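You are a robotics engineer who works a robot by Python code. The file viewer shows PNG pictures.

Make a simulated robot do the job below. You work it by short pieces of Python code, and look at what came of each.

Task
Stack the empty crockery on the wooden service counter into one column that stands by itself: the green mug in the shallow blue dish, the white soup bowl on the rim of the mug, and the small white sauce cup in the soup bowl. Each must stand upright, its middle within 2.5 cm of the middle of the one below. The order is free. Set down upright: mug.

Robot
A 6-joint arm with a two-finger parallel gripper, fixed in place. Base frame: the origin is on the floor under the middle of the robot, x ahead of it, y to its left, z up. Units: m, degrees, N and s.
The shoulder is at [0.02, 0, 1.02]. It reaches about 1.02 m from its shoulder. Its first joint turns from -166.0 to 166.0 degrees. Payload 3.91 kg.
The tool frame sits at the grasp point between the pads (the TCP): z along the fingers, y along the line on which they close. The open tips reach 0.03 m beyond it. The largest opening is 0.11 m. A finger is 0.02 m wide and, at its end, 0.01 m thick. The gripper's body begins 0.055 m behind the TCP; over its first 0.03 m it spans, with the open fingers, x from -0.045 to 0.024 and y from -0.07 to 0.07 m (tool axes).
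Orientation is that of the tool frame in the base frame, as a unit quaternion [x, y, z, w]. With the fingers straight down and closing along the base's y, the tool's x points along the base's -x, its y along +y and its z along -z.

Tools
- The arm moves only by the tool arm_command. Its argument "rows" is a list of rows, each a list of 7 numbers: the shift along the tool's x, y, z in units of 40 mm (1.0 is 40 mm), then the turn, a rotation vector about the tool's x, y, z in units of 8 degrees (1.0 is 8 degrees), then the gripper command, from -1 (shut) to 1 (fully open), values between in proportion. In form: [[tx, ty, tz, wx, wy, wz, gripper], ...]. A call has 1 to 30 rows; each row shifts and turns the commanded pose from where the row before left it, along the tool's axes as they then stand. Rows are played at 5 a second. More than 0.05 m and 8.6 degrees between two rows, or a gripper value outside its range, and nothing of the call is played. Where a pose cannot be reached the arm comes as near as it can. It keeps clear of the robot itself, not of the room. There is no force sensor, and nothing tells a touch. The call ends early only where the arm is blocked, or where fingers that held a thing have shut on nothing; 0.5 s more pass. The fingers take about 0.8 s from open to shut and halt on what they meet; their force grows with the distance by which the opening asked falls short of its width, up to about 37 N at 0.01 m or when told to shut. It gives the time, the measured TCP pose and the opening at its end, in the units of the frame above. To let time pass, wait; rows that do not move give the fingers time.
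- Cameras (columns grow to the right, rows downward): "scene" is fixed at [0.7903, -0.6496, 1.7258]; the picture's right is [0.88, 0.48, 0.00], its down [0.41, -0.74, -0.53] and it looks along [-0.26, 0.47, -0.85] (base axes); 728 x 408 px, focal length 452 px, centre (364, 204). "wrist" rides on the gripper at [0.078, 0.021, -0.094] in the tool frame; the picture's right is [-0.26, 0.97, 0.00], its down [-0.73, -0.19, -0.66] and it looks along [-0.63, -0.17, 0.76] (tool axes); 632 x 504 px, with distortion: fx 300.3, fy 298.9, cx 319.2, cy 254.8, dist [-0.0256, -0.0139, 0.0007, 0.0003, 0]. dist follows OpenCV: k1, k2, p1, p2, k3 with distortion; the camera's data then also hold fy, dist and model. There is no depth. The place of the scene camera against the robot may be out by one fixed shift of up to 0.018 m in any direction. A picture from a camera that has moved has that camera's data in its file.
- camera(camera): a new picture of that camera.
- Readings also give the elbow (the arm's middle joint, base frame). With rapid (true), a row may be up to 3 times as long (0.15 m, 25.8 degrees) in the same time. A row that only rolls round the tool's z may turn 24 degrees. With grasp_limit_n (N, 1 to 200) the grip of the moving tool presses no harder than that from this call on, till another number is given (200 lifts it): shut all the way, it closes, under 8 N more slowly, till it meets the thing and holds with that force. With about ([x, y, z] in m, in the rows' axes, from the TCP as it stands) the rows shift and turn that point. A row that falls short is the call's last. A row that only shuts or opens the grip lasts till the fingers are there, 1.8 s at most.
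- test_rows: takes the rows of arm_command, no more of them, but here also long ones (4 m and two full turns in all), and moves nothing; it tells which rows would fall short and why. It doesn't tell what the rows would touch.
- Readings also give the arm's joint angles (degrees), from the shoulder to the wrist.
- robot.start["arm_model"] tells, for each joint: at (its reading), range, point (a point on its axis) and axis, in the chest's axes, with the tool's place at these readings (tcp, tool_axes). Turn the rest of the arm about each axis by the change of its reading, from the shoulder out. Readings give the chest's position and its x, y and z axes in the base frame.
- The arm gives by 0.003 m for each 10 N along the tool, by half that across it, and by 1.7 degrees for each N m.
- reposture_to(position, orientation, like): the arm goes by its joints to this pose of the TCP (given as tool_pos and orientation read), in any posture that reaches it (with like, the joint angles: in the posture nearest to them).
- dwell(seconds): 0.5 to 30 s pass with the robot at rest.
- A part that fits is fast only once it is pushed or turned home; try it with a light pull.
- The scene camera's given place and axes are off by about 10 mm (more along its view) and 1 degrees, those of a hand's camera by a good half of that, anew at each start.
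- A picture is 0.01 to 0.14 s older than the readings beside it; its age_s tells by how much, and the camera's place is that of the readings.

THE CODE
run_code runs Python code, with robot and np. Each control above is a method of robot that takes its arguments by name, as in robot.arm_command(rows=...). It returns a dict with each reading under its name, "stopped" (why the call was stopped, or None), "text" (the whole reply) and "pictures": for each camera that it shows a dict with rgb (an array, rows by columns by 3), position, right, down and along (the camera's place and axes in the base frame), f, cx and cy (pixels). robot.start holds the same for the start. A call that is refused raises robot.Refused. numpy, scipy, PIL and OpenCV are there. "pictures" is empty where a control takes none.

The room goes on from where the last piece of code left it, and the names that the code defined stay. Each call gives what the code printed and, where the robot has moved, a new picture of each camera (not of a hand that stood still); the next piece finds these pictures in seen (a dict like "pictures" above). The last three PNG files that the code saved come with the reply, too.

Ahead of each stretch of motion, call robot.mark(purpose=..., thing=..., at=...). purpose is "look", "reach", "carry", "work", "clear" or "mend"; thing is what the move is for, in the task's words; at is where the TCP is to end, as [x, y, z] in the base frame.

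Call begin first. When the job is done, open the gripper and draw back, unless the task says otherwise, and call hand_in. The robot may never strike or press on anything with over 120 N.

Request:
begin()

```text
The code runs in /workdir/runs/start0.
time: 0.0
tool_pos: [0.4754, -0.1388, 1.1805]
orientation: [0.001, 1.0, -0.001, 0.0]
width: 0.1101
joint angles: [17.0, 14.7, 0.0, 77.9, 0.0, 87.4, -17.0]
elbow: [0.0937, -0.0259, 1.4338]
chest position: [0.0005, -0.0004, 1.0199]
chest axes: [[1.0, 0.0, 0.0], [0.0, 1.0, 0.0], [0.0, 0.0, 1.0]]
at 0 s; pictures: scene, wrist
```

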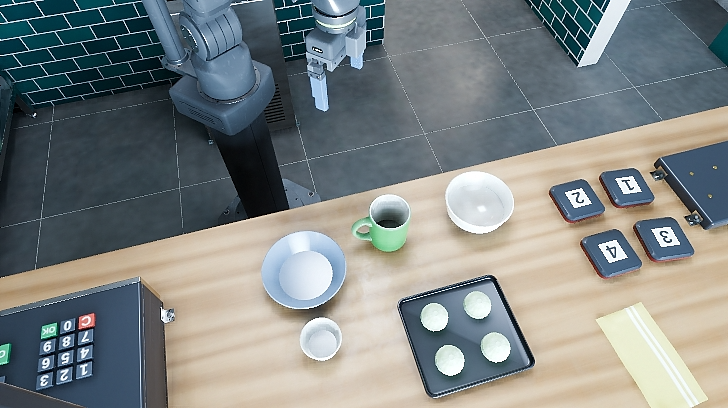

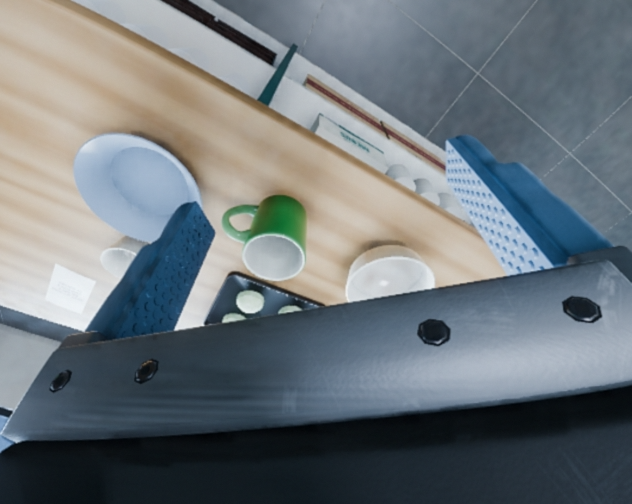

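```python
import numpy as np, cv2
from PIL import Image
s=robot.start
for k,v in s.items():
    if k!='pictures': print(k,v)
for c,p in s['pictures'].items():
    print(c,{k:v for k,v in p.items() if k!='rgb'})
sc=s['pictures']['scene']; wr=s['pictures']['wrist']
Image.fromarray(sc['rgb'][150:380,240:540]).resize((1500,1150),Image.LANCZOS).save('a.png')
Image.fromarray(wr['rgb'][100:340,50:460]).resize((1640,960),Image.LANCZOS).save('b.png')
```

```text
stopped None
text time: 0.0
tool_pos: [0.4754, -0.1388, 1.1805]
orientation: [0.001, 1.0, -0.001, 0.0]
width: 0.1101
joint angles: [17.0, 14.7, 0.0, 77.9, 0.0, 87.4, -17.0]
elbow: [0.0937, -0.0259, 1.4338]
chest position: [0.0005, -0.0004, 1.0199]
chest axes: [[1.0, 0.0, 0.0], [0.0, 1.0, 0.0], [0.0, 0.0, 1.0]]
time 0.0
tool_pos [0.4754, -0.1388, 1.1805]
orientation [0.001, 1.0, -0.001, 0.0]
width 0.1101
joint angles [17.0, 14.7, 0.0, 77.9, 0.0, 87.4, -17.0]
elbow [0.0937, -0.0259, 1.4338]
chest position [0.0005, -0.0004, 1.0199]
chest axes [[1.0, 0.0, 0.0], [0.0, 1.0, 0.0], [0.0, 0.0, 1.0]]
arm_model {'at': [16.98, 14.72, 0.0, 77.87, 0.0, 87.39, -17.02], 'range': [[-164.0, 164.0], [-84.0, 118.0], [0.0, 0.0], [2.0, 152.0], [-164.0, 164.0], [-115.0, 115.0], [-172.0, 172.0]], 'point': [[0.02, 0.0, -0.17], [0.02, 0.0, 0.0], [0.0506, -0.0093, 0.1219], [0.0943, -0.0227, 0.4138], [0.2153, -0.0596, 0.3781], [0.4752, -0.139, 0.3658], [0.4752, -0.139, 0.2958]], 'axis': [[0.0, 0.0, -1.0], [0.292, 0.9564, 0.0], [0.0, 0.0, 0.0], [0.292, 0.9564, 0.0], [0.9554, -0.2917, -0.0452], [0.292, 0.9564, 0.0], [0.0002, 0.0, -1.0]], 'slides': [False, False, False, False, False, False, False], 'tcp': [0.4752, -0.139, 0.1608], 'tool_axes': [[-1.0, -0.0008, -0.0002], [-0.0008, 1.0, 0.0], [0.0002, 0.0, -1.0]]}
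scene {'position': array([ 0.7903, -0.6496,  1.7258]), 'right': array([0.8774, 0.4797, 0.    ]), 'down': array([ 0.406 , -0.7426, -0.5326]), 'along': array([-0.2555,  0.4673, -0.8464]), 'f': 451.8, 'cx': 364.0, 'cy': 204.0, 'age_s': 0.097}
wrist {'position': array([ 0.3976, -0.1176,  1.2749]), 'right': array([0.2567, 0.9665, 0.    ]), 'down': array([ 0.7297, -0.1938,  0.6558]), 'along': array([ 0.6338, -0.1682, -0.755 ]), 'f': 300.3, 'cx': 319.2, 'cy': 254.8, 'fy': 298.9, 'dist': array([-0.0256, -0.0139,  0.0007,  0.0003,  0.    ]), 'model': 'radial', 'age_s': 0.037}
at 0 s; pictures: a.png, b.png
```

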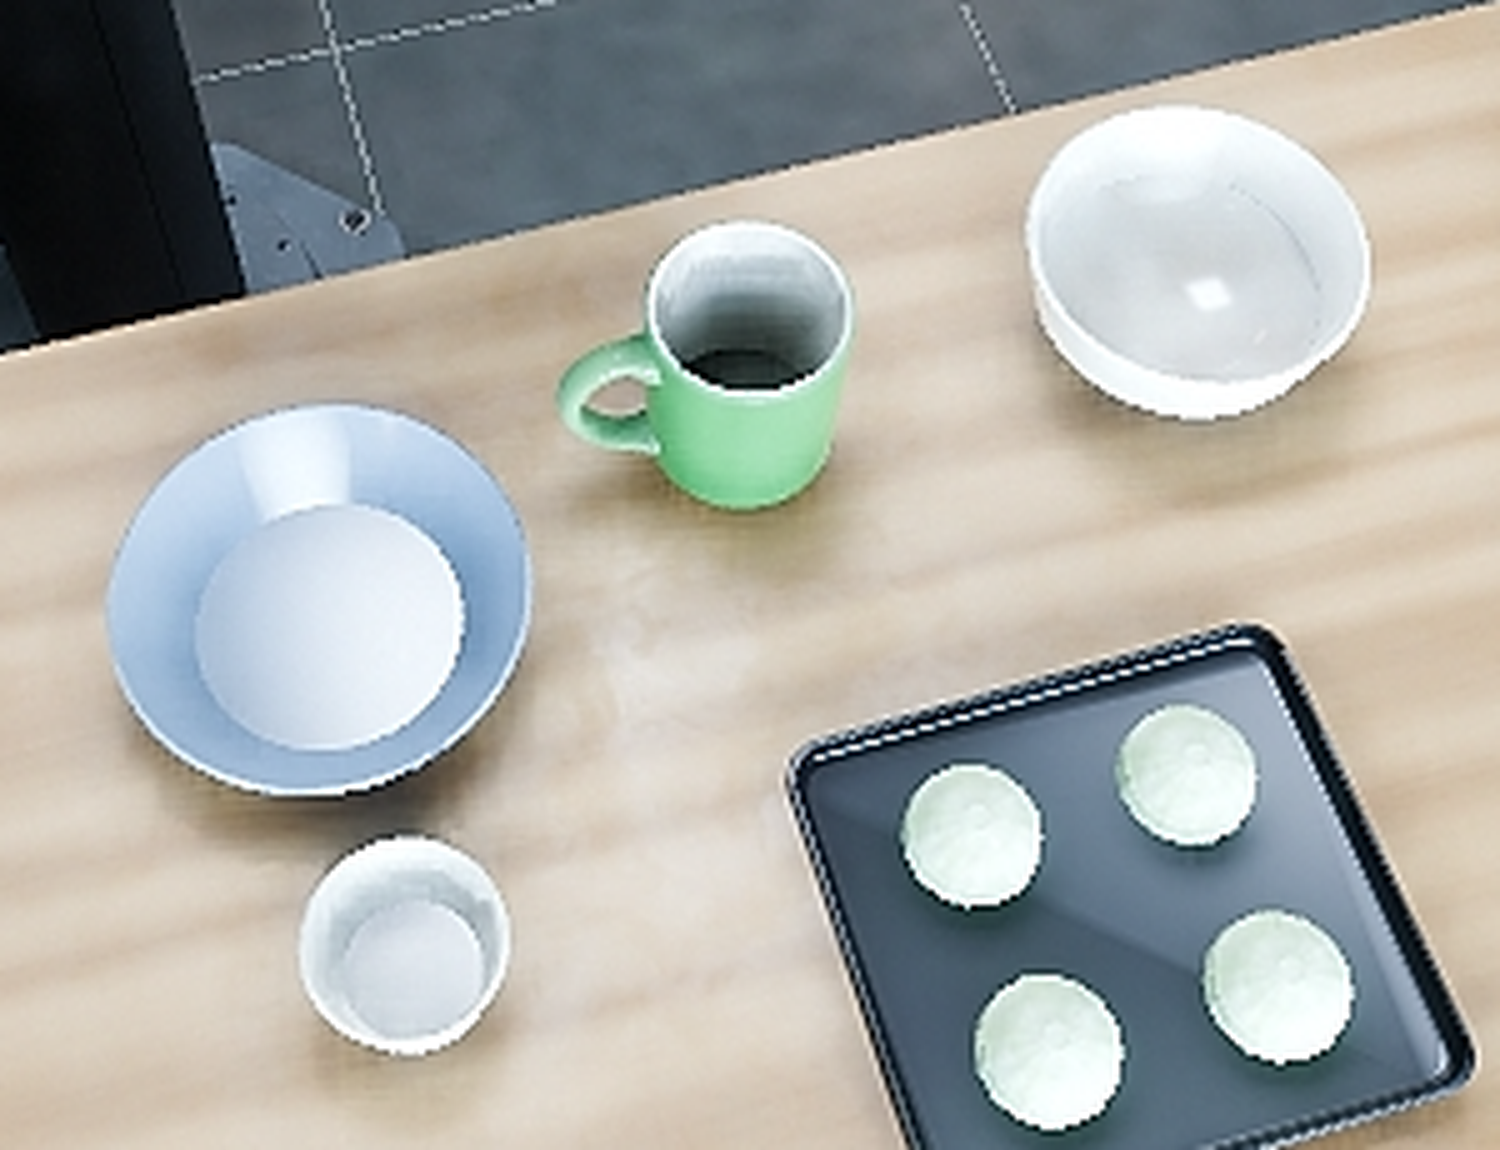

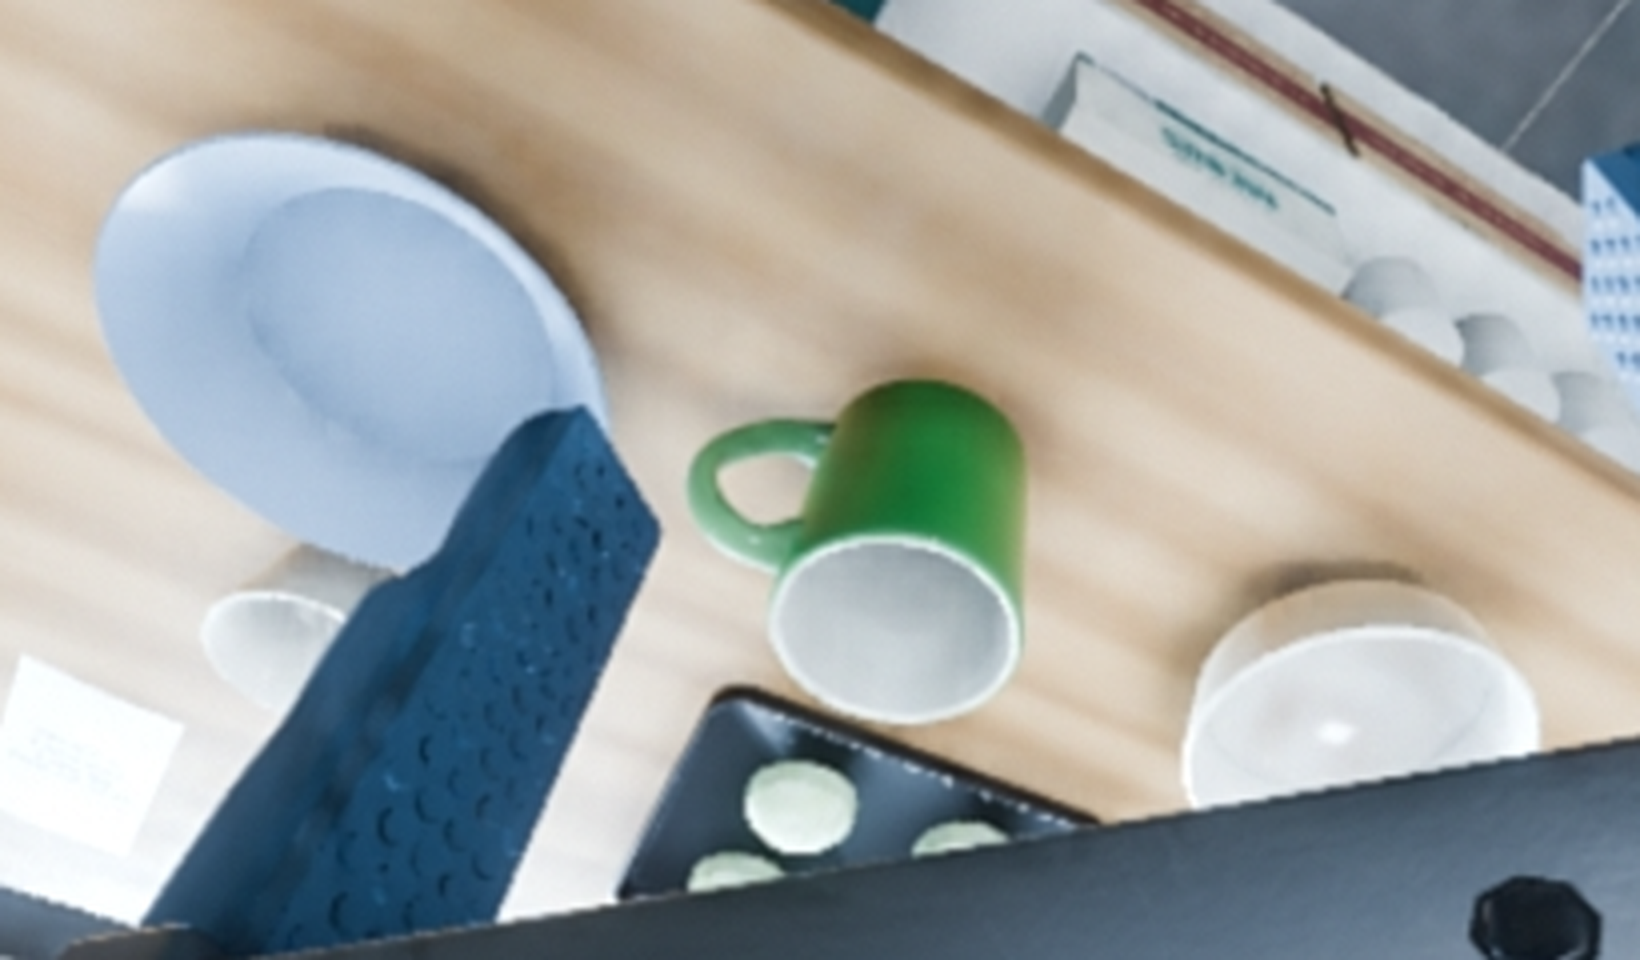

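```python
from scipy.optimize import least_squares
from scipy.spatial.transform import Rotation as Rot
from scipy.ndimage import map_coordinates, gaussian_filter
def camR(c): return np.array([c['right'],c['down'],c['along']])
def proj(c,P):
    P=np.atleast_2d(P); q=(P-c['position'])@camR(c).T
    x=q[:,0]/q[:,2]; y=q[:,1]/q[:,2]
    if 'dist' in c:
        k1,k2,p1,p2,k3=c['dist']; r2=x*x+y*y; f=1+k1*r2+k2*r2*r2+k3*r2**3
        x,y=x*f+2*p1*x*y+p2*(r2+2*x*x), y*f+p1*(r2+2*y*y)+2*p2*x*y
    return np.c_[c['cx']+c['f']*x, c['cy']+c.get('fy',c['f'])*y]
def ray(c,uv):
    uv=np.atleast_2d(np.array(uv,float))
    K=np.array([[c['f'],0,c['cx']],[0,c.get('fy',c['f']),c['cy']],[0,0,1]])
    n=cv2.undistortPoints(uv.reshape(-1,1,2),K,np.array(c.get('dist',np.zeros(5)),float)).reshape(-1,2)
    d=np.c_[n,np.ones(len(n))]@camR(c)
    return d/np.linalg.norm(d,axis=1)[:,None]
def onz(c,uv,z):
    d=ray(c,uv); t=(z-c['position'][2])/d[:,2]
    return c['position']+d*t[:,None]
def tri(obs):
    A=np.zeros((3,3));b=np.zeros(3)
    for c,uv in obs:
        d=ray(c,uv)[0]; M=np.eye(3)-np.outer(d,d); A+=M; b+=M@c['position']
    p=np.linalg.solve(A,b)
    return p,[np.round(proj(c,p)[0]-uv,1) for c,uv in obs]
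def circ(x,y,z,r,n=180):
    t=np.linspace(0,2*np.pi,n,endpoint=False)
    return np.c_[x+r*np.cos(t),y+r*np.sin(t),np.full(n,z)]
def crop(c,box,s,name,curves=(),pts=()):
    x0,y0,x1,y1=box
    im=np.array(Image.fromarray(c['rgb'][y0:y1,x0:x1]).resize(((x1-x0)*s,(y1-y0)*s),Image.BICUBIC))
    for cv in curves:
        uv=(proj(c,cv)-[x0,y0]+0.5)*s-0.5
        for p in uv[::2]:
            if np.all(np.abs(p)<1e5): cv2.circle(im,(int(round(p[0])),int(round(p[1]))),1,(255,0,0),-1)
    for p in pts:
        p=(np.array(p)-[x0,y0]+0.5)*s-0.5
        cv2.circle(im,(int(round(p[0])),int(round(p[1]))),2,(255,0,255),-1)
    Image.fromarray(im).save(name)
def un(pts,off,s): return (np.array(pts,float)+0.5)/s-0.5+off
A=lambda p:un(p,(240,150),5); B=lambda p:un(p,(50,100),4)
def cres(c,uv,x,y,z,r):
    P=onz(c,uv,z); d=P[:,:2]-[x,y]; n=np.linalg.norm(d,axis=1)
    pc=proj(c,circ(x,y,z,r,720))
    D=np.linalg.norm(uv[:,None]-pc[None],axis=2); i=D.argmin(1)
    t=pc[(i+1)%720]-pc[i-1]; t/=np.linalg.norm(t,axis=1)[:,None]
    e=uv-pc[i]
    return e[:,0]*t[:,1]-e[:,1]*t[:,0]
obs={
'mug':[(sc,A([(750,221),(855,305),(755,398),(646,305),(676,247),(826,245),(824,373),(678,371)])),(wr,B([(890,534),(1021,640),(905,725),(770,620),(805,560),(985,570),(985,700),(812,692)]))],
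'dish':[(sc,A([(330,402),(534,590),(315,797),(107,610),(180,458),(470,452),(470,738),(165,740)])),(wr,B([(255,131),(95,275),(140,175),(400,165),(520,255),(595,370),(150,410),(260,515),(370,563)]))],
'dishfl':[(sc,A([(335,504),(464,622),(325,750),(196,630),(236,541),(428,540),(424,712),(232,714)])),(wr,B([(345,188),(245,290),(272,215),(450,228),(530,315),(555,390),(440,462),(300,400)]))],
'bowl':[(sc,A([(1185,106),(1371,265),(1215,392),(1027,240),(1075,143),(1310,150),(1325,355),(1085,345)])),(wr,B([(1380,625),(1182,770),(1230,682),(1300,640),(1480,648),(1540,730)]))],
'cup':[(sc,A([(405,836),(511,940),(408,1055),(299,945),(330,870),(480,866),(482,1022),(332,1024)])),(wr,B([(265,592),(201,635),(222,603),(320,602),(225,680),(270,708)]))],
}
fit={}
for k,o in obs.items():
    p,_=tri([(c,uv.mean(0)) for c,uv in o])
    r=least_squares(lambda v:np.concatenate([cres(c,uv,*v) for c,uv in o]),[*p,0.05],x_scale=0.01)
    fit[k]=r.x; print(k,r.x.round(4),np.round(r.fun,1))
```

```text
mug [ 0.6217 -0.2361  0.9971  0.0389] [ 0.3  0.7 -0.5 -1.3 -0.3  0.   0.4 -1.1 -0.1 -0.3 -0.7  0.7  1.1 -0.1
 -0.1  0.3]
dish [ 0.5223 -0.3922  0.9343  0.0793] [-1.4  0.6 -0.6 -2.3 -2.4  0.1 -0.7 -1.   0.1  0.8  1.3  0.1  1.   0.2
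  1.8  0.3 -0.7]
dishfl [ 0.523  -0.3922  0.9051  0.0511] [-0.4  1.  -0.2 -2.1 -2.1  1.   0.2 -1.1 -0.5  1.9  1.   1.   1.1 -2.
 -0.3  0.3]
bowl [ 0.7574 -0.1021  0.9603  0.0682] [ 0.1  0.3 -0.6 -1.   0.6 -0.1  0.6 -1.3 -0.2  0.5  1.   0.1  0.4 -0.7]
cup [ 0.6207 -0.4913  0.9387  0.036 ] [-1.2  0.9 -1.  -1.8 -2.   0.4 -0.4 -1.   1.   1.6  2.5 -0.4  0.5  0.6]
at 0 s; pictures: none, as the robot has not moved
```

```python
def pose(r): return np.array(r['tool_pos'],float),Rot.from_quat(r['orientation'])
p0,R0=pose(s)
def line(a,b,n=40): return np.linspace(a,b,n)
def fingers(p,R,w):
    out=[]
    for sg in(1,-1):
        y=sg*w/2
        for a,b in [((.01,y,.03),(-.01,y,.03)),((.01,y,.03),(.01,y,-.03)),((-.01,y,.03),(-.01,y,-.03)),((.01,y,.03),(.01,y+sg*.01,.03)),((-.01,y,.03),(-.01,y+sg*.01,.03)),((.01,y+sg*.01,.03),(-.01,y+sg*.01,.03))]:
            out.append(p+R.apply(line(a,b)))
    return out
F=fingers(p0,R0,0.11)
crop(wr,(40,110,632,370),3,'a.png',F)
crop(sc,(290,0,390,125),9,'b.png',F)
crop(sc,(340,160,530,265),8,'c.png',[circ(*fit[k]) for k in fit])
```

```text
at 0 s; pictures: a.png, b.png, c.png
```

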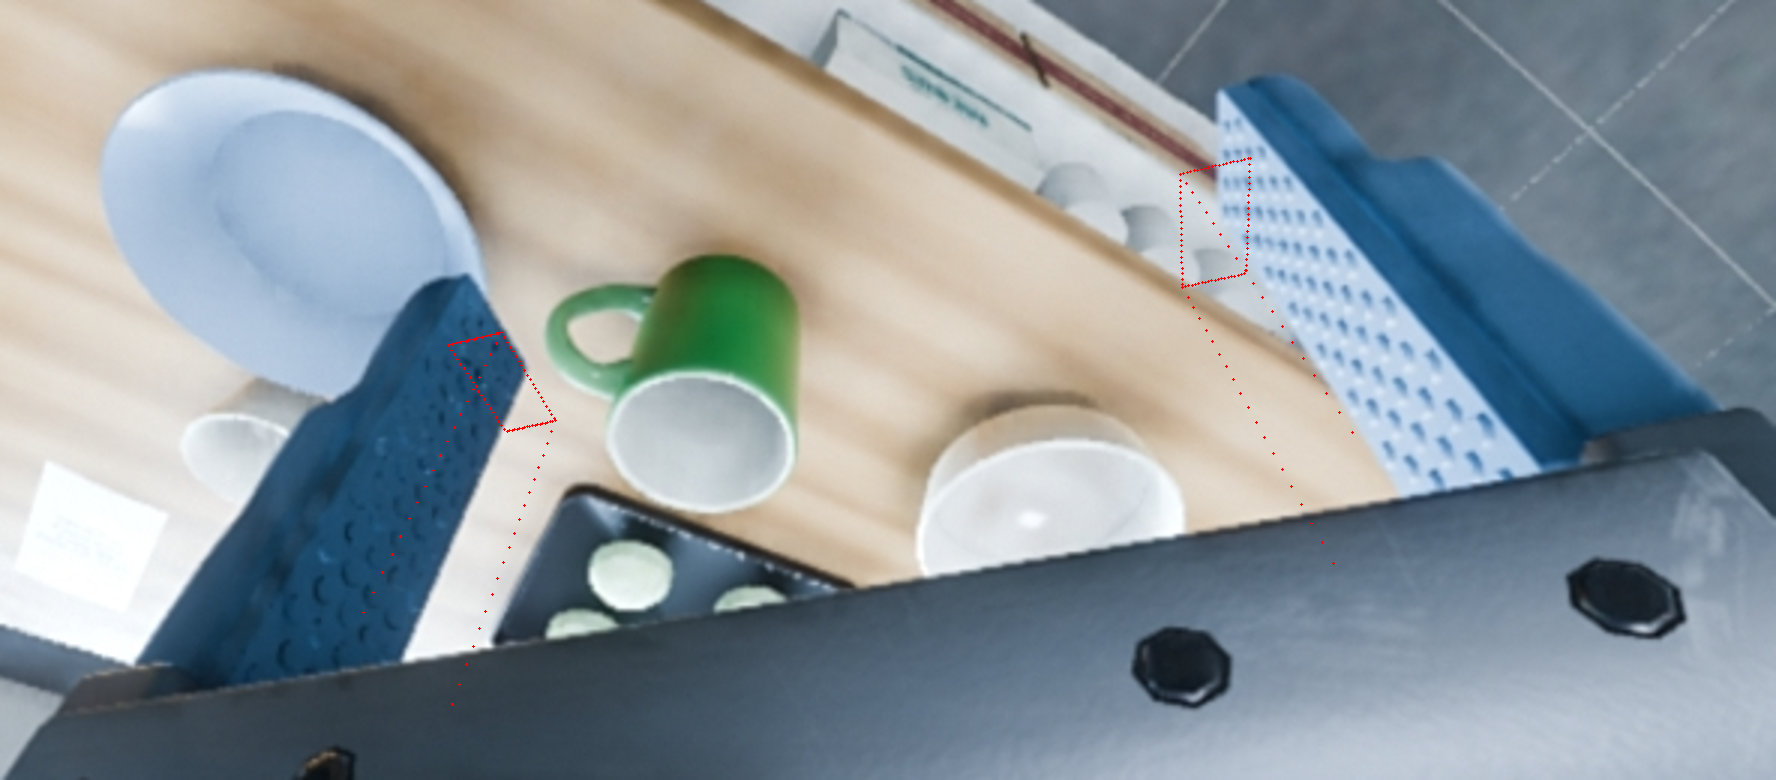

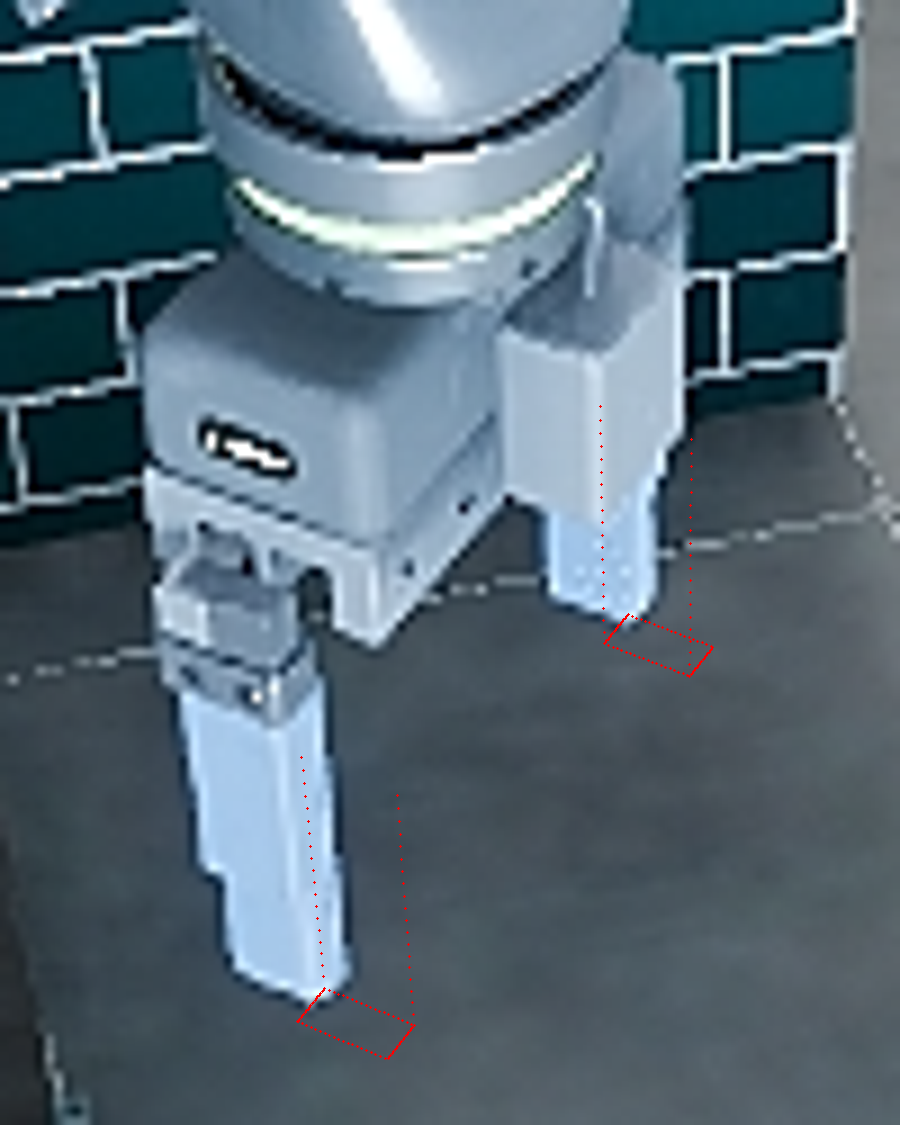

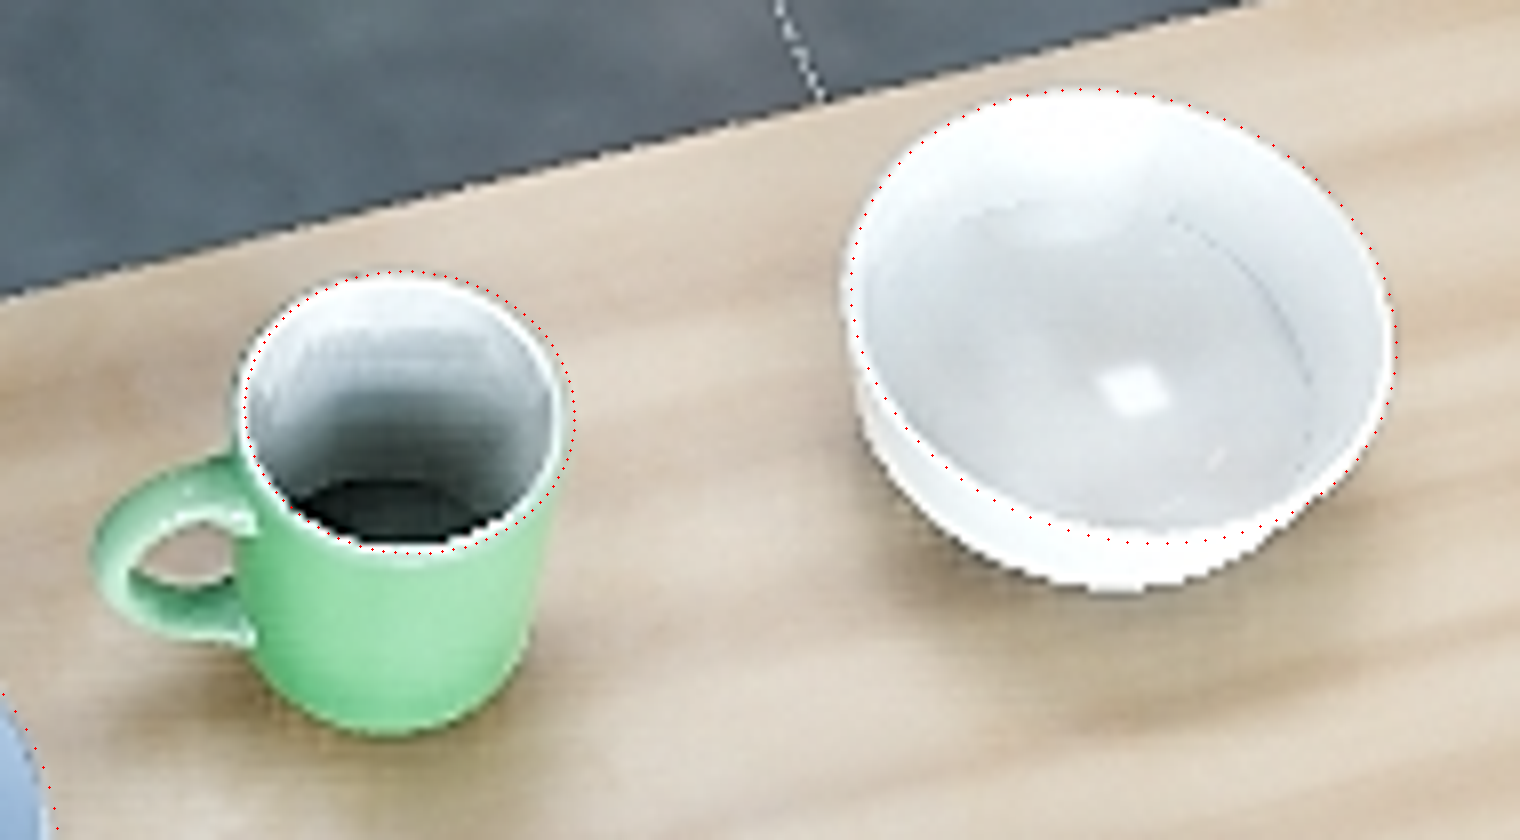

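```python
crop(wr,(80,190,230,345),8,'a.png')
crop(wr,(430,125,632,285),7,'b.png')
crop(wr,(210,185,445,310),7,'c.png')
```

```text
at 0 s; pictures: a.png, b.png, c.png
```

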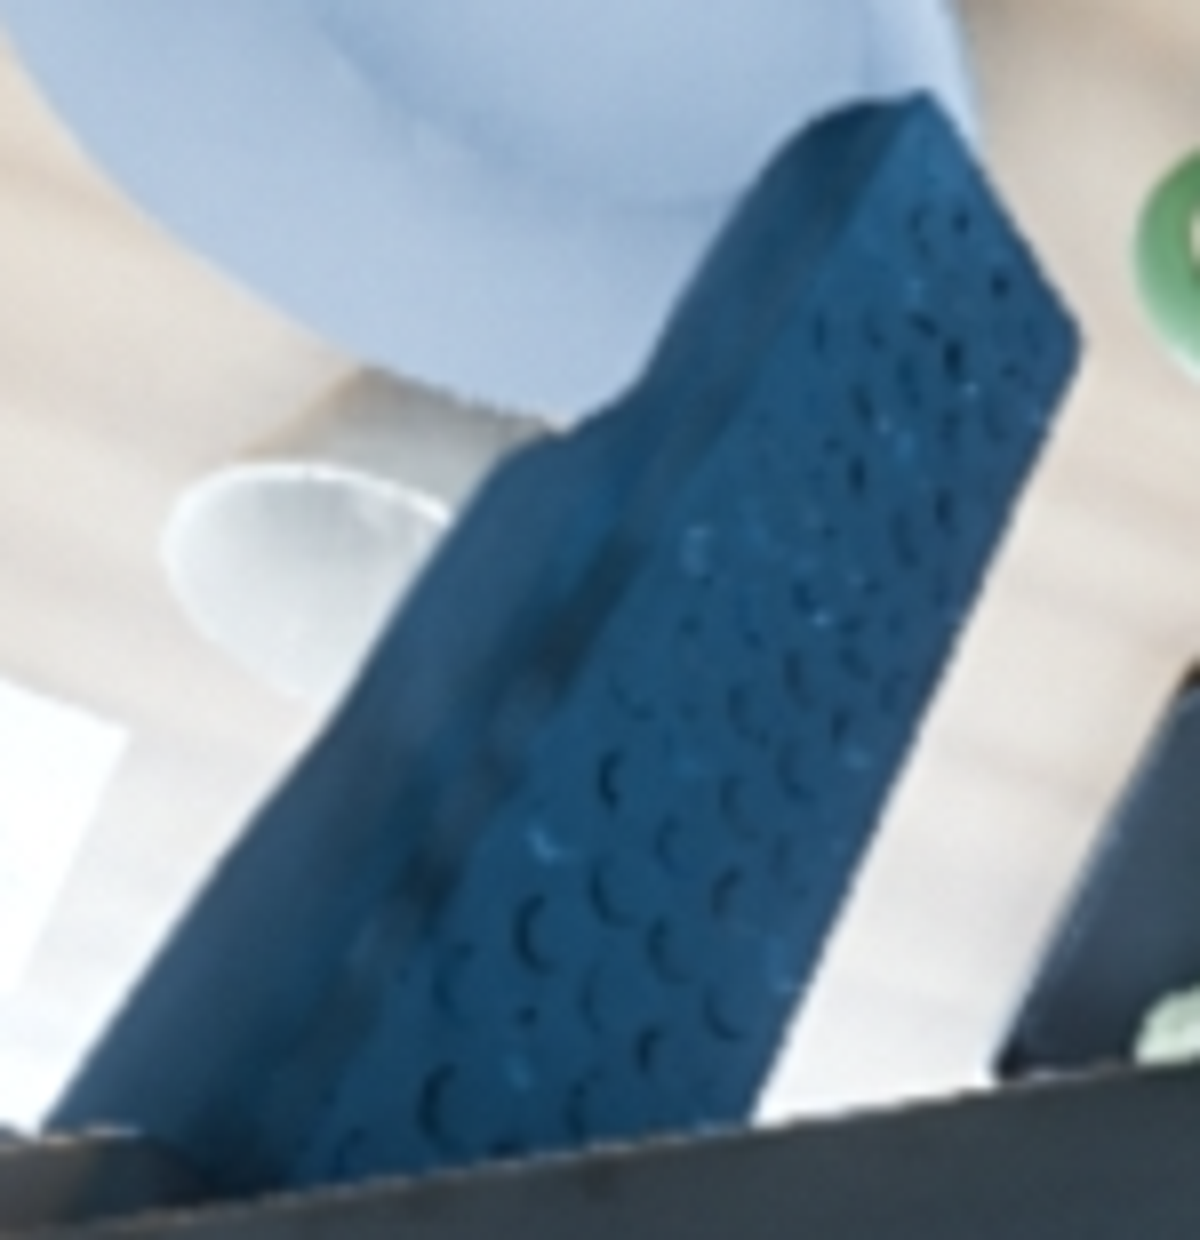

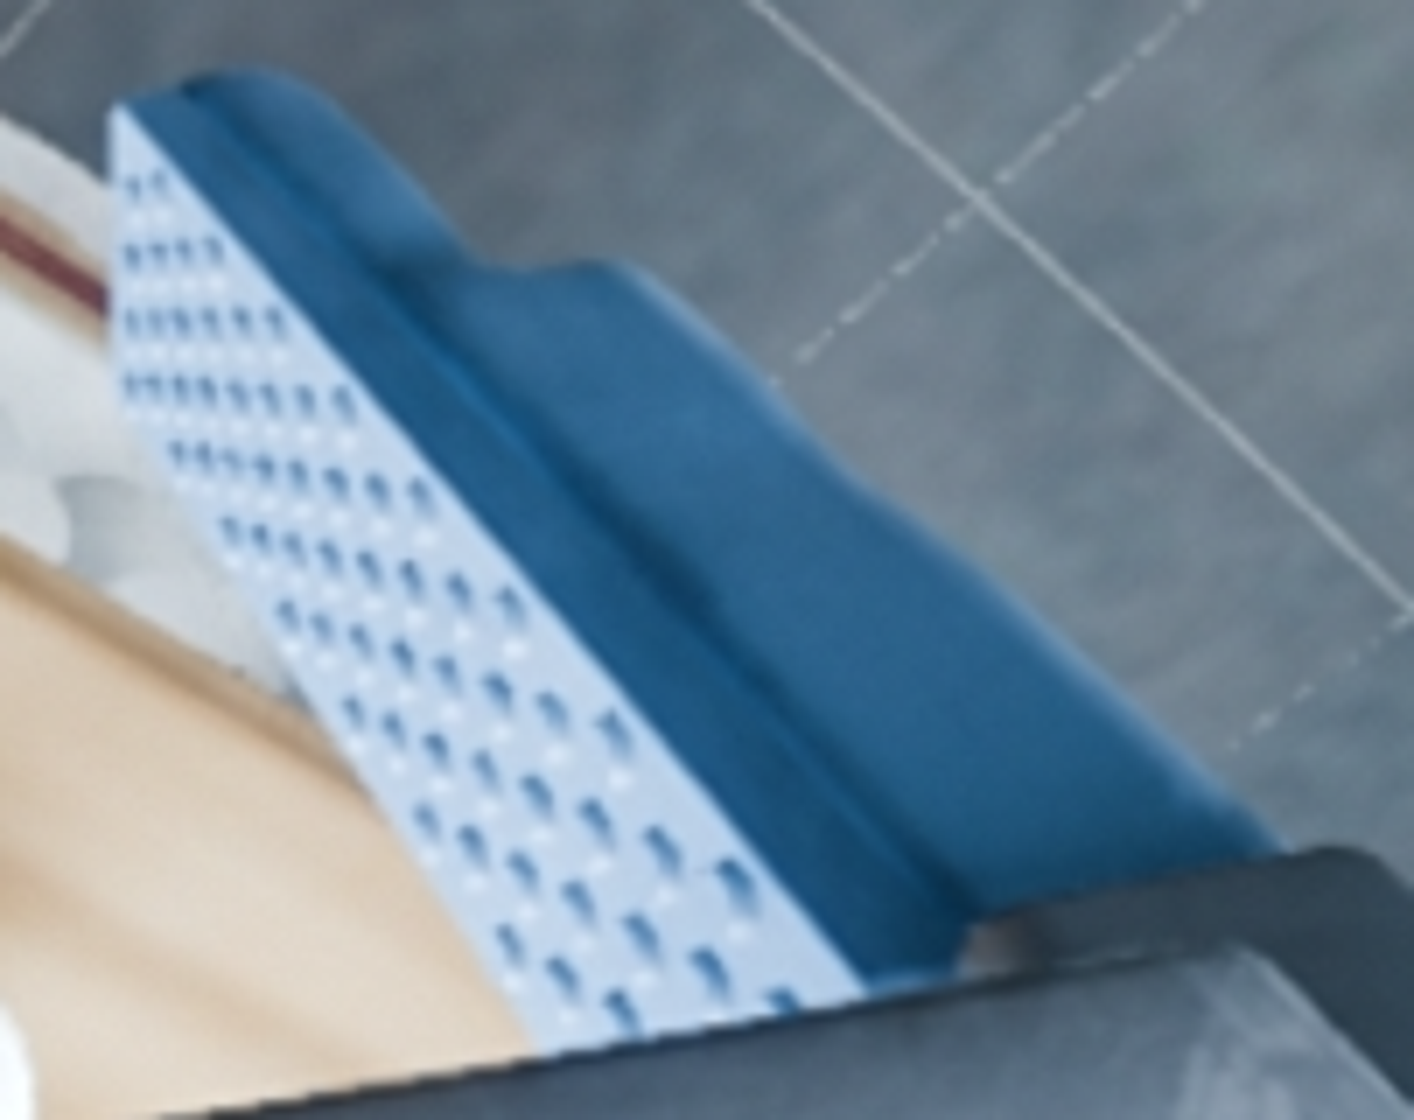

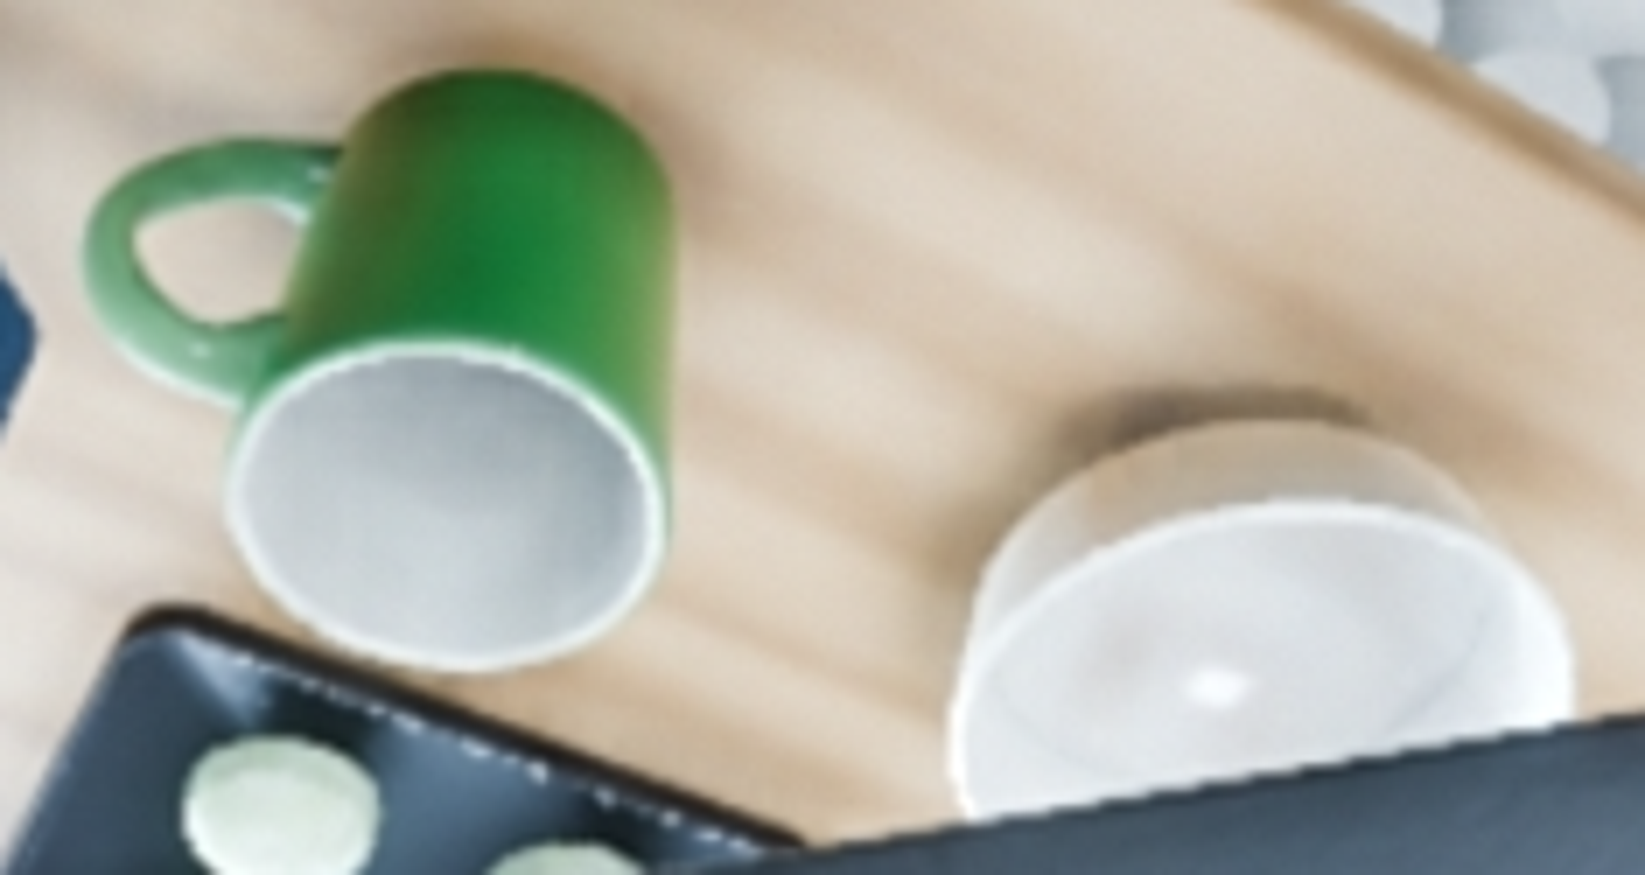

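```python
def adj(c,v):
    # v: shift(3) and rotation(3) in the camera's own axes
    M=camR(c).T; M2=M@Rot.from_rotvec(v[3:6]).as_matrix()
    d=dict(c); d['position']=c['position']+M@v[:3]; d['right'],d['down'],d['along']=M2.T
    return d
def isw(c): return 'dist' in c
CAL={'s':np.zeros(6),'w':np.zeros(6)}
def C(c,cal=None):
    cal=cal or CAL
    return adj(c,cal['w'] if isw(c) else cal['s'])
def lres(c,a,b,uv):
    pc=proj(c,line(a,b,200)); D=np.linalg.norm(uv[:,None]-pc[None],axis=2); i=np.clip(D.argmin(1),1,198)
    t=pc[i+1]-pc[i-1]; t/=np.linalg.norm(t,axis=1)[:,None]; e=uv-pc[i]
    return e[:,0]*t[:,1]-e[:,1]*t[:,0]
La=lambda p:un(p,(80,190),8); Lb=lambda p:un(p,(430,125),7); Sb=lambda p:un(p,(290,0),9)
# finger points: cam,p,R,w, (sx,sy,extra y), uv, sigma
FP=[(wr,p0,R0,.11,(1,-1,0),La((928,85)),.5),(wr,p0,R0,.11,(-1,-1,0),La((1092,338)),.5),
    (wr,p0,R0,.11,(1,1,0),Lb((110,96)),.5),(wr,p0,R0,.11,(-1,1,0),Lb((108,385)),.7),
    (sc,p0,R0,.11,(1,-1,.01),Sb((232,970)),1),(sc,p0,R0,.11,(-1,-1,.01),Sb((320,1006)),1),(sc,p0,R0,.11,(-1,-1,0),Sb((350,975)),.7),
    (sc,p0,R0,.11,(1,1,0),Sb((548,597)),.5),(sc,p0,R0,.11,(-1,1,0),Sb((632,628)),.5),(sc,p0,R0,.11,(-1,1,.01),Sb((656,598)),1)]
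FL=[(wr,p0,R0,.11,(-1,-1),La([(752,1115),(915,750)]),.5),(wr,p0,R0,.11,(1,1),Lb([(868,990),(500,555)]),.5),(wr,p0,R0,.11,(-1,1),Lb([(538,1050),(360,778)]),.5),(wr,p0,R0,.11,(1,-1),La([(280,1170)]),2)]
# points seen twice
TP=[[(sc,A((972,836))),(wr,B((801,807)))]]
def solve(obs,fit,sig=.6,extra=None):
    keys=list(obs)
    def f(v):
        cal={'s':v[:6],'w':v[6:12]}; hw,tz=v[12:14]
        r=[v[:3]/[.012,.012,.018],v[3:6]/np.radians(.8),v[6:9]/[.006,.006,.009],v[9:12]/np.radians(.5),[(hw-.01)/.0004,(tz-.03)/.0007]]
        for c,p,R,w,(sx,sy,e),uv,sg in FP:
            r.append((proj(C(c,cal),p+R.apply([sx*hw,sy*(w/2+e),tz]))[0]-uv)/sg)
        for c,p,R,w,(sx,sy),uv,sg in FL:
            r.append(lres(C(c,cal),p+R.apply([sx*hw,sy*w/2,tz]),p+R.apply([sx*hw,sy*w/2,-.05]),uv)/sg)
        for i,k in enumerate(keys):
            for c,uv in obs[k]: r.append(cres(C(c,cal),uv,*v[14+4*i:18+4*i])/sig*min(1,np.sqrt(10/len(uv))))
        if extra: r.append(extra({k:v[14+4*i:18+4*i] for i,k in enumerate(keys)},cal))
        return np.concatenate(r)
    v0=np.r_[CAL['s'],CAL['w'],.01,.03,np.concatenate([fit[k] for k in keys])]
    r=least_squares(f,v0,x_scale=.01,loss='soft_l1',f_scale=2)
    sd=np.sqrt(np.diag(np.linalg.inv(r.jac.T@r.jac)))
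    CAL['s']=r.x[:6];CAL['w']=r.x[6:12]
    print('cost',round(r.cost,1),len(r.fun),'s',(r.x[:3]*1e3).round(1),np.degrees(r.x[3:6]).round(2),'w',(r.x[6:9]*1e3).round(1),np.degrees(r.x[9:12]).round(2),r.x[12:14].round(4))
    for i,k in enumerate(keys):
        fit[k]=r.x[14+4*i:18+4*i]; print(k,fit[k].round(4),'sd mm',(sd[14+4*i:18+4*i]*1e3).round(1),'rms',[round(float(np.sqrt(np.mean(cres(C(c),uv,*fit[k])**2))),2) for c,uv in obs[k]])
    return r
r=solve(obs,fit); print(r.fun[:41].round(1))
```

```text
cost 37.7 118 s [11.4  6.  15.1] [ 0.01 -0.02 -0.05] w [ 1.7  7.4 13.4] [-0.34 -0.58 -0.04] [0.0096 0.03  ]
mug [ 0.6329 -0.2394  0.9988  0.0383] sd mm [1.5 1.1 2.  0.4] rms [0.28, 0.38]
dish [ 0.5351 -0.3918  0.9392  0.0783] sd mm [1.5 2.2 2.8 0.7] rms [0.66, 0.76]
dishfl [ 0.5357 -0.3921  0.9103  0.0504] sd mm [1.5 2.3 3.  0.5] rms [0.41, 0.92]
bowl [ 0.7657 -0.1086  0.963   0.0668] sd mm [2.3 1.3 2.4 0.6] rms [0.48, 0.39]
cup [ 0.6324 -0.4883  0.9444  0.0361] sd mm [2.2 2.9 2.8 0.5] rms [0.46, 0.47]
[ 1.   0.5  0.8  0.  -0.  -0.1  0.3  1.2  1.5 -0.7 -1.2 -0.1 -1.  -0.
  1.  -0.6 -0.3  0.6 -0.6 -0.7  0.1  1.4  0.1  0.5  0.   0.5 -0.3  0.2
  0.4 -0.9  0.3 -0.8  0.1 -0.4 -0.3  0.9  0.8 -0.6 -0.  -0.5 -0.3]
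at 0 s; pictures: none, as the robot has not moved
```

```python
Sc=lambda p:un(p,(340,160),8); Wc=lambda p:un(p,(210,185),7)
def coax(k,o,z0,r0):
    x,y=fit[k][:2]
    r=least_squares(lambda v:np.concatenate([cres(C(c),uv,x,y,*v) for c,uv in o]),[z0,r0],x_scale=.01)
    print(k,r.x.round(4),r.fun.round(1)); return r.x
coax('mug',[(sc,Sc([(390,737),(300,705),(480,705),(262,660),(520,650)])),(wr,Wc([(490,68),(400,92),(350,140),(600,105),(660,175)]))],.905,.036)
coax('bowl',[(sc,Sc([(1120,591),(1000,563),(900,485),(862,410),(1220,568)])),(wr,Wc([(1270,418),(1130,447),(1030,520),(985,590),(1400,445),(1480,510)]))],.93,.062)
coax('bowl',[(sc,Sc([(1172,217),(1250,275),(1295,345),(1310,385),(985,210),(1305,440)])),(wr,Wc([(1400,730),(1460,660),(1485,615),(1050,750),(1005,705)]))],.93,.058)
coax('cup',[(sc,A([(412,903),(345,970),(483,968),(365,925),(462,922)]))],.91,.025)
for z in(.945,.955,.965):
    a=onz(C(sc),Sc([(108,560)]),z)[0]; b=onz(C(wr),Wc([(108,255)]),z)[0]
    print(z,a.round(4),b.round(4),[ (np.degrees(np.arctan2(*(q[:2]-fit['mug'][:2])[::-1])).round(1),np.linalg.norm(q[:2]-fit['mug'][:2]).round(4)) for q in(a,b)])
```

```text
mug [0.9053 0.0352] [-0.9 -0.2 -0.7  0.3 -0.5 -0.   0.1  0.1  0.6  0.6]
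bowl [0.9279 0.0588] [-0.3 -0.   0.1  0.2 -0.1 -0.3 -0.1  0.8  0.5 -0.2 -0.5]
bowl [0.9317 0.0554] [-0.4  0.2  0.5  0.  -0.   0.4  0.   0.8 -0.3 -0.5 -0.6]
cup [0.9102 0.0239] [ 0.1 -0.3  0.  -0.2  0.4]
0.945 [ 0.5772 -0.2806  0.945 ] [ 0.5974 -0.3015  0.945 ] [(np.float64(-143.5), np.float64(0.0692)), (np.float64(-119.8), np.float64(0.0715))]
0.955 [ 0.5801 -0.2853  0.955 ] [ 0.5917 -0.2959  0.955 ] [(np.float64(-139.0), np.float64(0.0699)), (np.float64(-126.1), np.float64(0.0699))]
0.965 [ 0.583 -0.29   0.965] [ 0.586  -0.2903  0.965 ] [(np.float64(-134.6), np.float64(0.0711)), (np.float64(-132.7), np.float64(0.0692))]
at 0 s; pictures: none, as the robot has not moved
```

```python
from scipy.spatial.transform import Slerp
from scipy.interpolate import make_interp_spline, BSpline
RD=Rot.from_quat([0,1,0,0])
def ori(yaw,tilt=0): return Rot.from_euler('z',yaw,degrees=True)*Rot.from_euler('x',tilt,degrees=True)*RD
def path(pts,rad=.04):
    pts=[np.array(p,float) for p in pts]; out=[pts[0]]
    for i in range(1,len(pts)-1):
        a,b,c=pts[i-1:i+2]; la=np.linalg.norm(b-a); lc=np.linalg.norm(c-b)
        rd=rad[i-1] if hasattr(rad,'__len__') else rad
        p=b+(a-b)/la*min(rd,la*(.95 if i==1 else .5)); q=b+(c-b)/lc*min(rd,lc*(.95 if i==len(pts)-2 else .5))
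        for t in np.linspace(0,1,20): out.append((1-t)**2*p+2*t*(1-t)*b+t*t*q)
    out.append(pts[-1]); out=np.array(out)
    return out,np.r_[0,np.cumsum(np.linalg.norm(np.diff(out,axis=0),axis=1))]
def plan(p,R,pts,R1,g0,g1,n,rad=.04,rw=(0,1),gw=(0,1),ramp=(.3,.35)):
    P,S=path([p]+list(pts),rad)
    t=(np.arange(n)+.5)/n; v=np.minimum(1,np.minimum(t/ramp[0],(1-t)/ramp[1])); u=np.cumsum(v)/v.sum()
    sl=Slerp([0,1],Rot.concatenate([R,R1])); rows=[]; pp,RR=np.array(p),R; tr=[]
    for x in u:
        q=np.array([np.interp(x*S[-1],S,P[:,j]) for j in range(3)])
        Rq=sl(float(np.clip((x-rw[0])/(rw[1]-rw[0]),0,1))); g=g0+(g1-g0)*np.clip((x-gw[0])/(gw[1]-gw[0]),0,1)
        rows.append([*map(float,RR.inv().apply(q-pp)/.04),*map(float,np.degrees((RR.inv()*Rq).as_rotvec())/8),float(g)]); pp,RR=q,Rq; tr.append(q)
    return rows,np.array(tr)
G=lambda w:2*w/.11-1
def show(r): print({k:r[k] for k in('time','tool_pos','orientation','width','joint angles','stopped')})
tgt=[0.633,-0.2394,1.06]
rows,tr=plan(p0,R0,[[0.625,-0.235,1.11],tgt],ori(25),1,1,11,rad=.05,rw=(0,.9))
print(np.abs(np.array(rows)).max(0)); print(robot.test_rows(rows=rows)['text'])
robot.mark(purpose='reach',thing='green mug',at=[0.633,-0.2394,0.984])
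r1=robot.arm_command(rows=rows); show(r1)
```

```text
[5.77982300e-01 5.20599956e-01 5.22352787e-01 2.10484331e-03
 4.66632528e-04 4.68737371e-01 1.00000000e+00]
every row is in reach
{'time': 2.6, 'tool_pos': [0.6319, -0.2396, 1.06], 'orientation': [-0.218, 0.976, 0.0, -0.001], 'width': 0.1101, 'joint angles': [21.3, 43.2, 0.0, 54.3, -0.1, 82.6, -46.5], 'stopped': None}
at 3 s; pictures: scene, wrist
```

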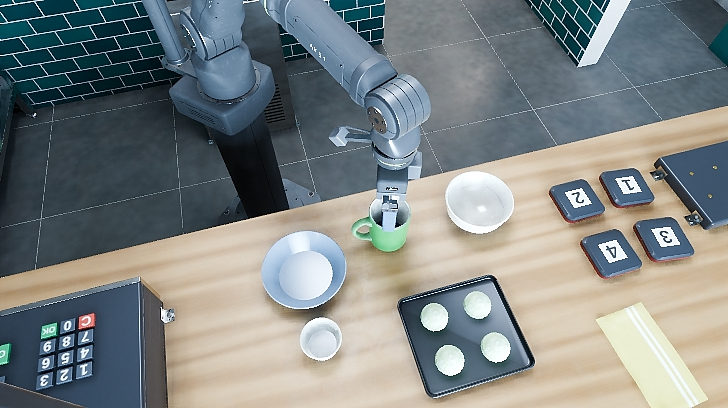

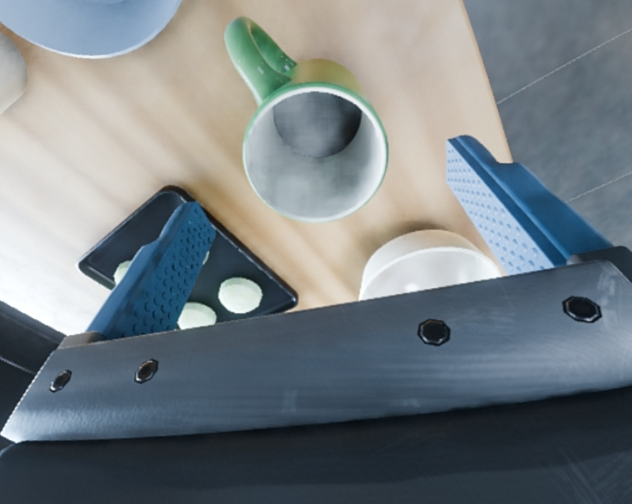

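```python
w1,s1=seen['wrist'],seen['scene']; p1,R1=pose(r1)
print(w1['position'],p1+R1.apply([.078,.021,-.094]))
cs=[circ(*fit[k]) for k in fit]
crop(C(w1),(210,5,410,235),5,'a.png',cs)
crop(C(w1),(0,0,632,330),3,'b.png',cs)
crop(C(s1),(345,170,425,260),10,'c.png',cs+fingers(p1,R1,.11))
```

```text
[ 0.5544 -0.2537  1.1541] [ 0.55256127 -0.25374328  1.15416121]
at 3 s; pictures: a.png, b.png, c.png
```

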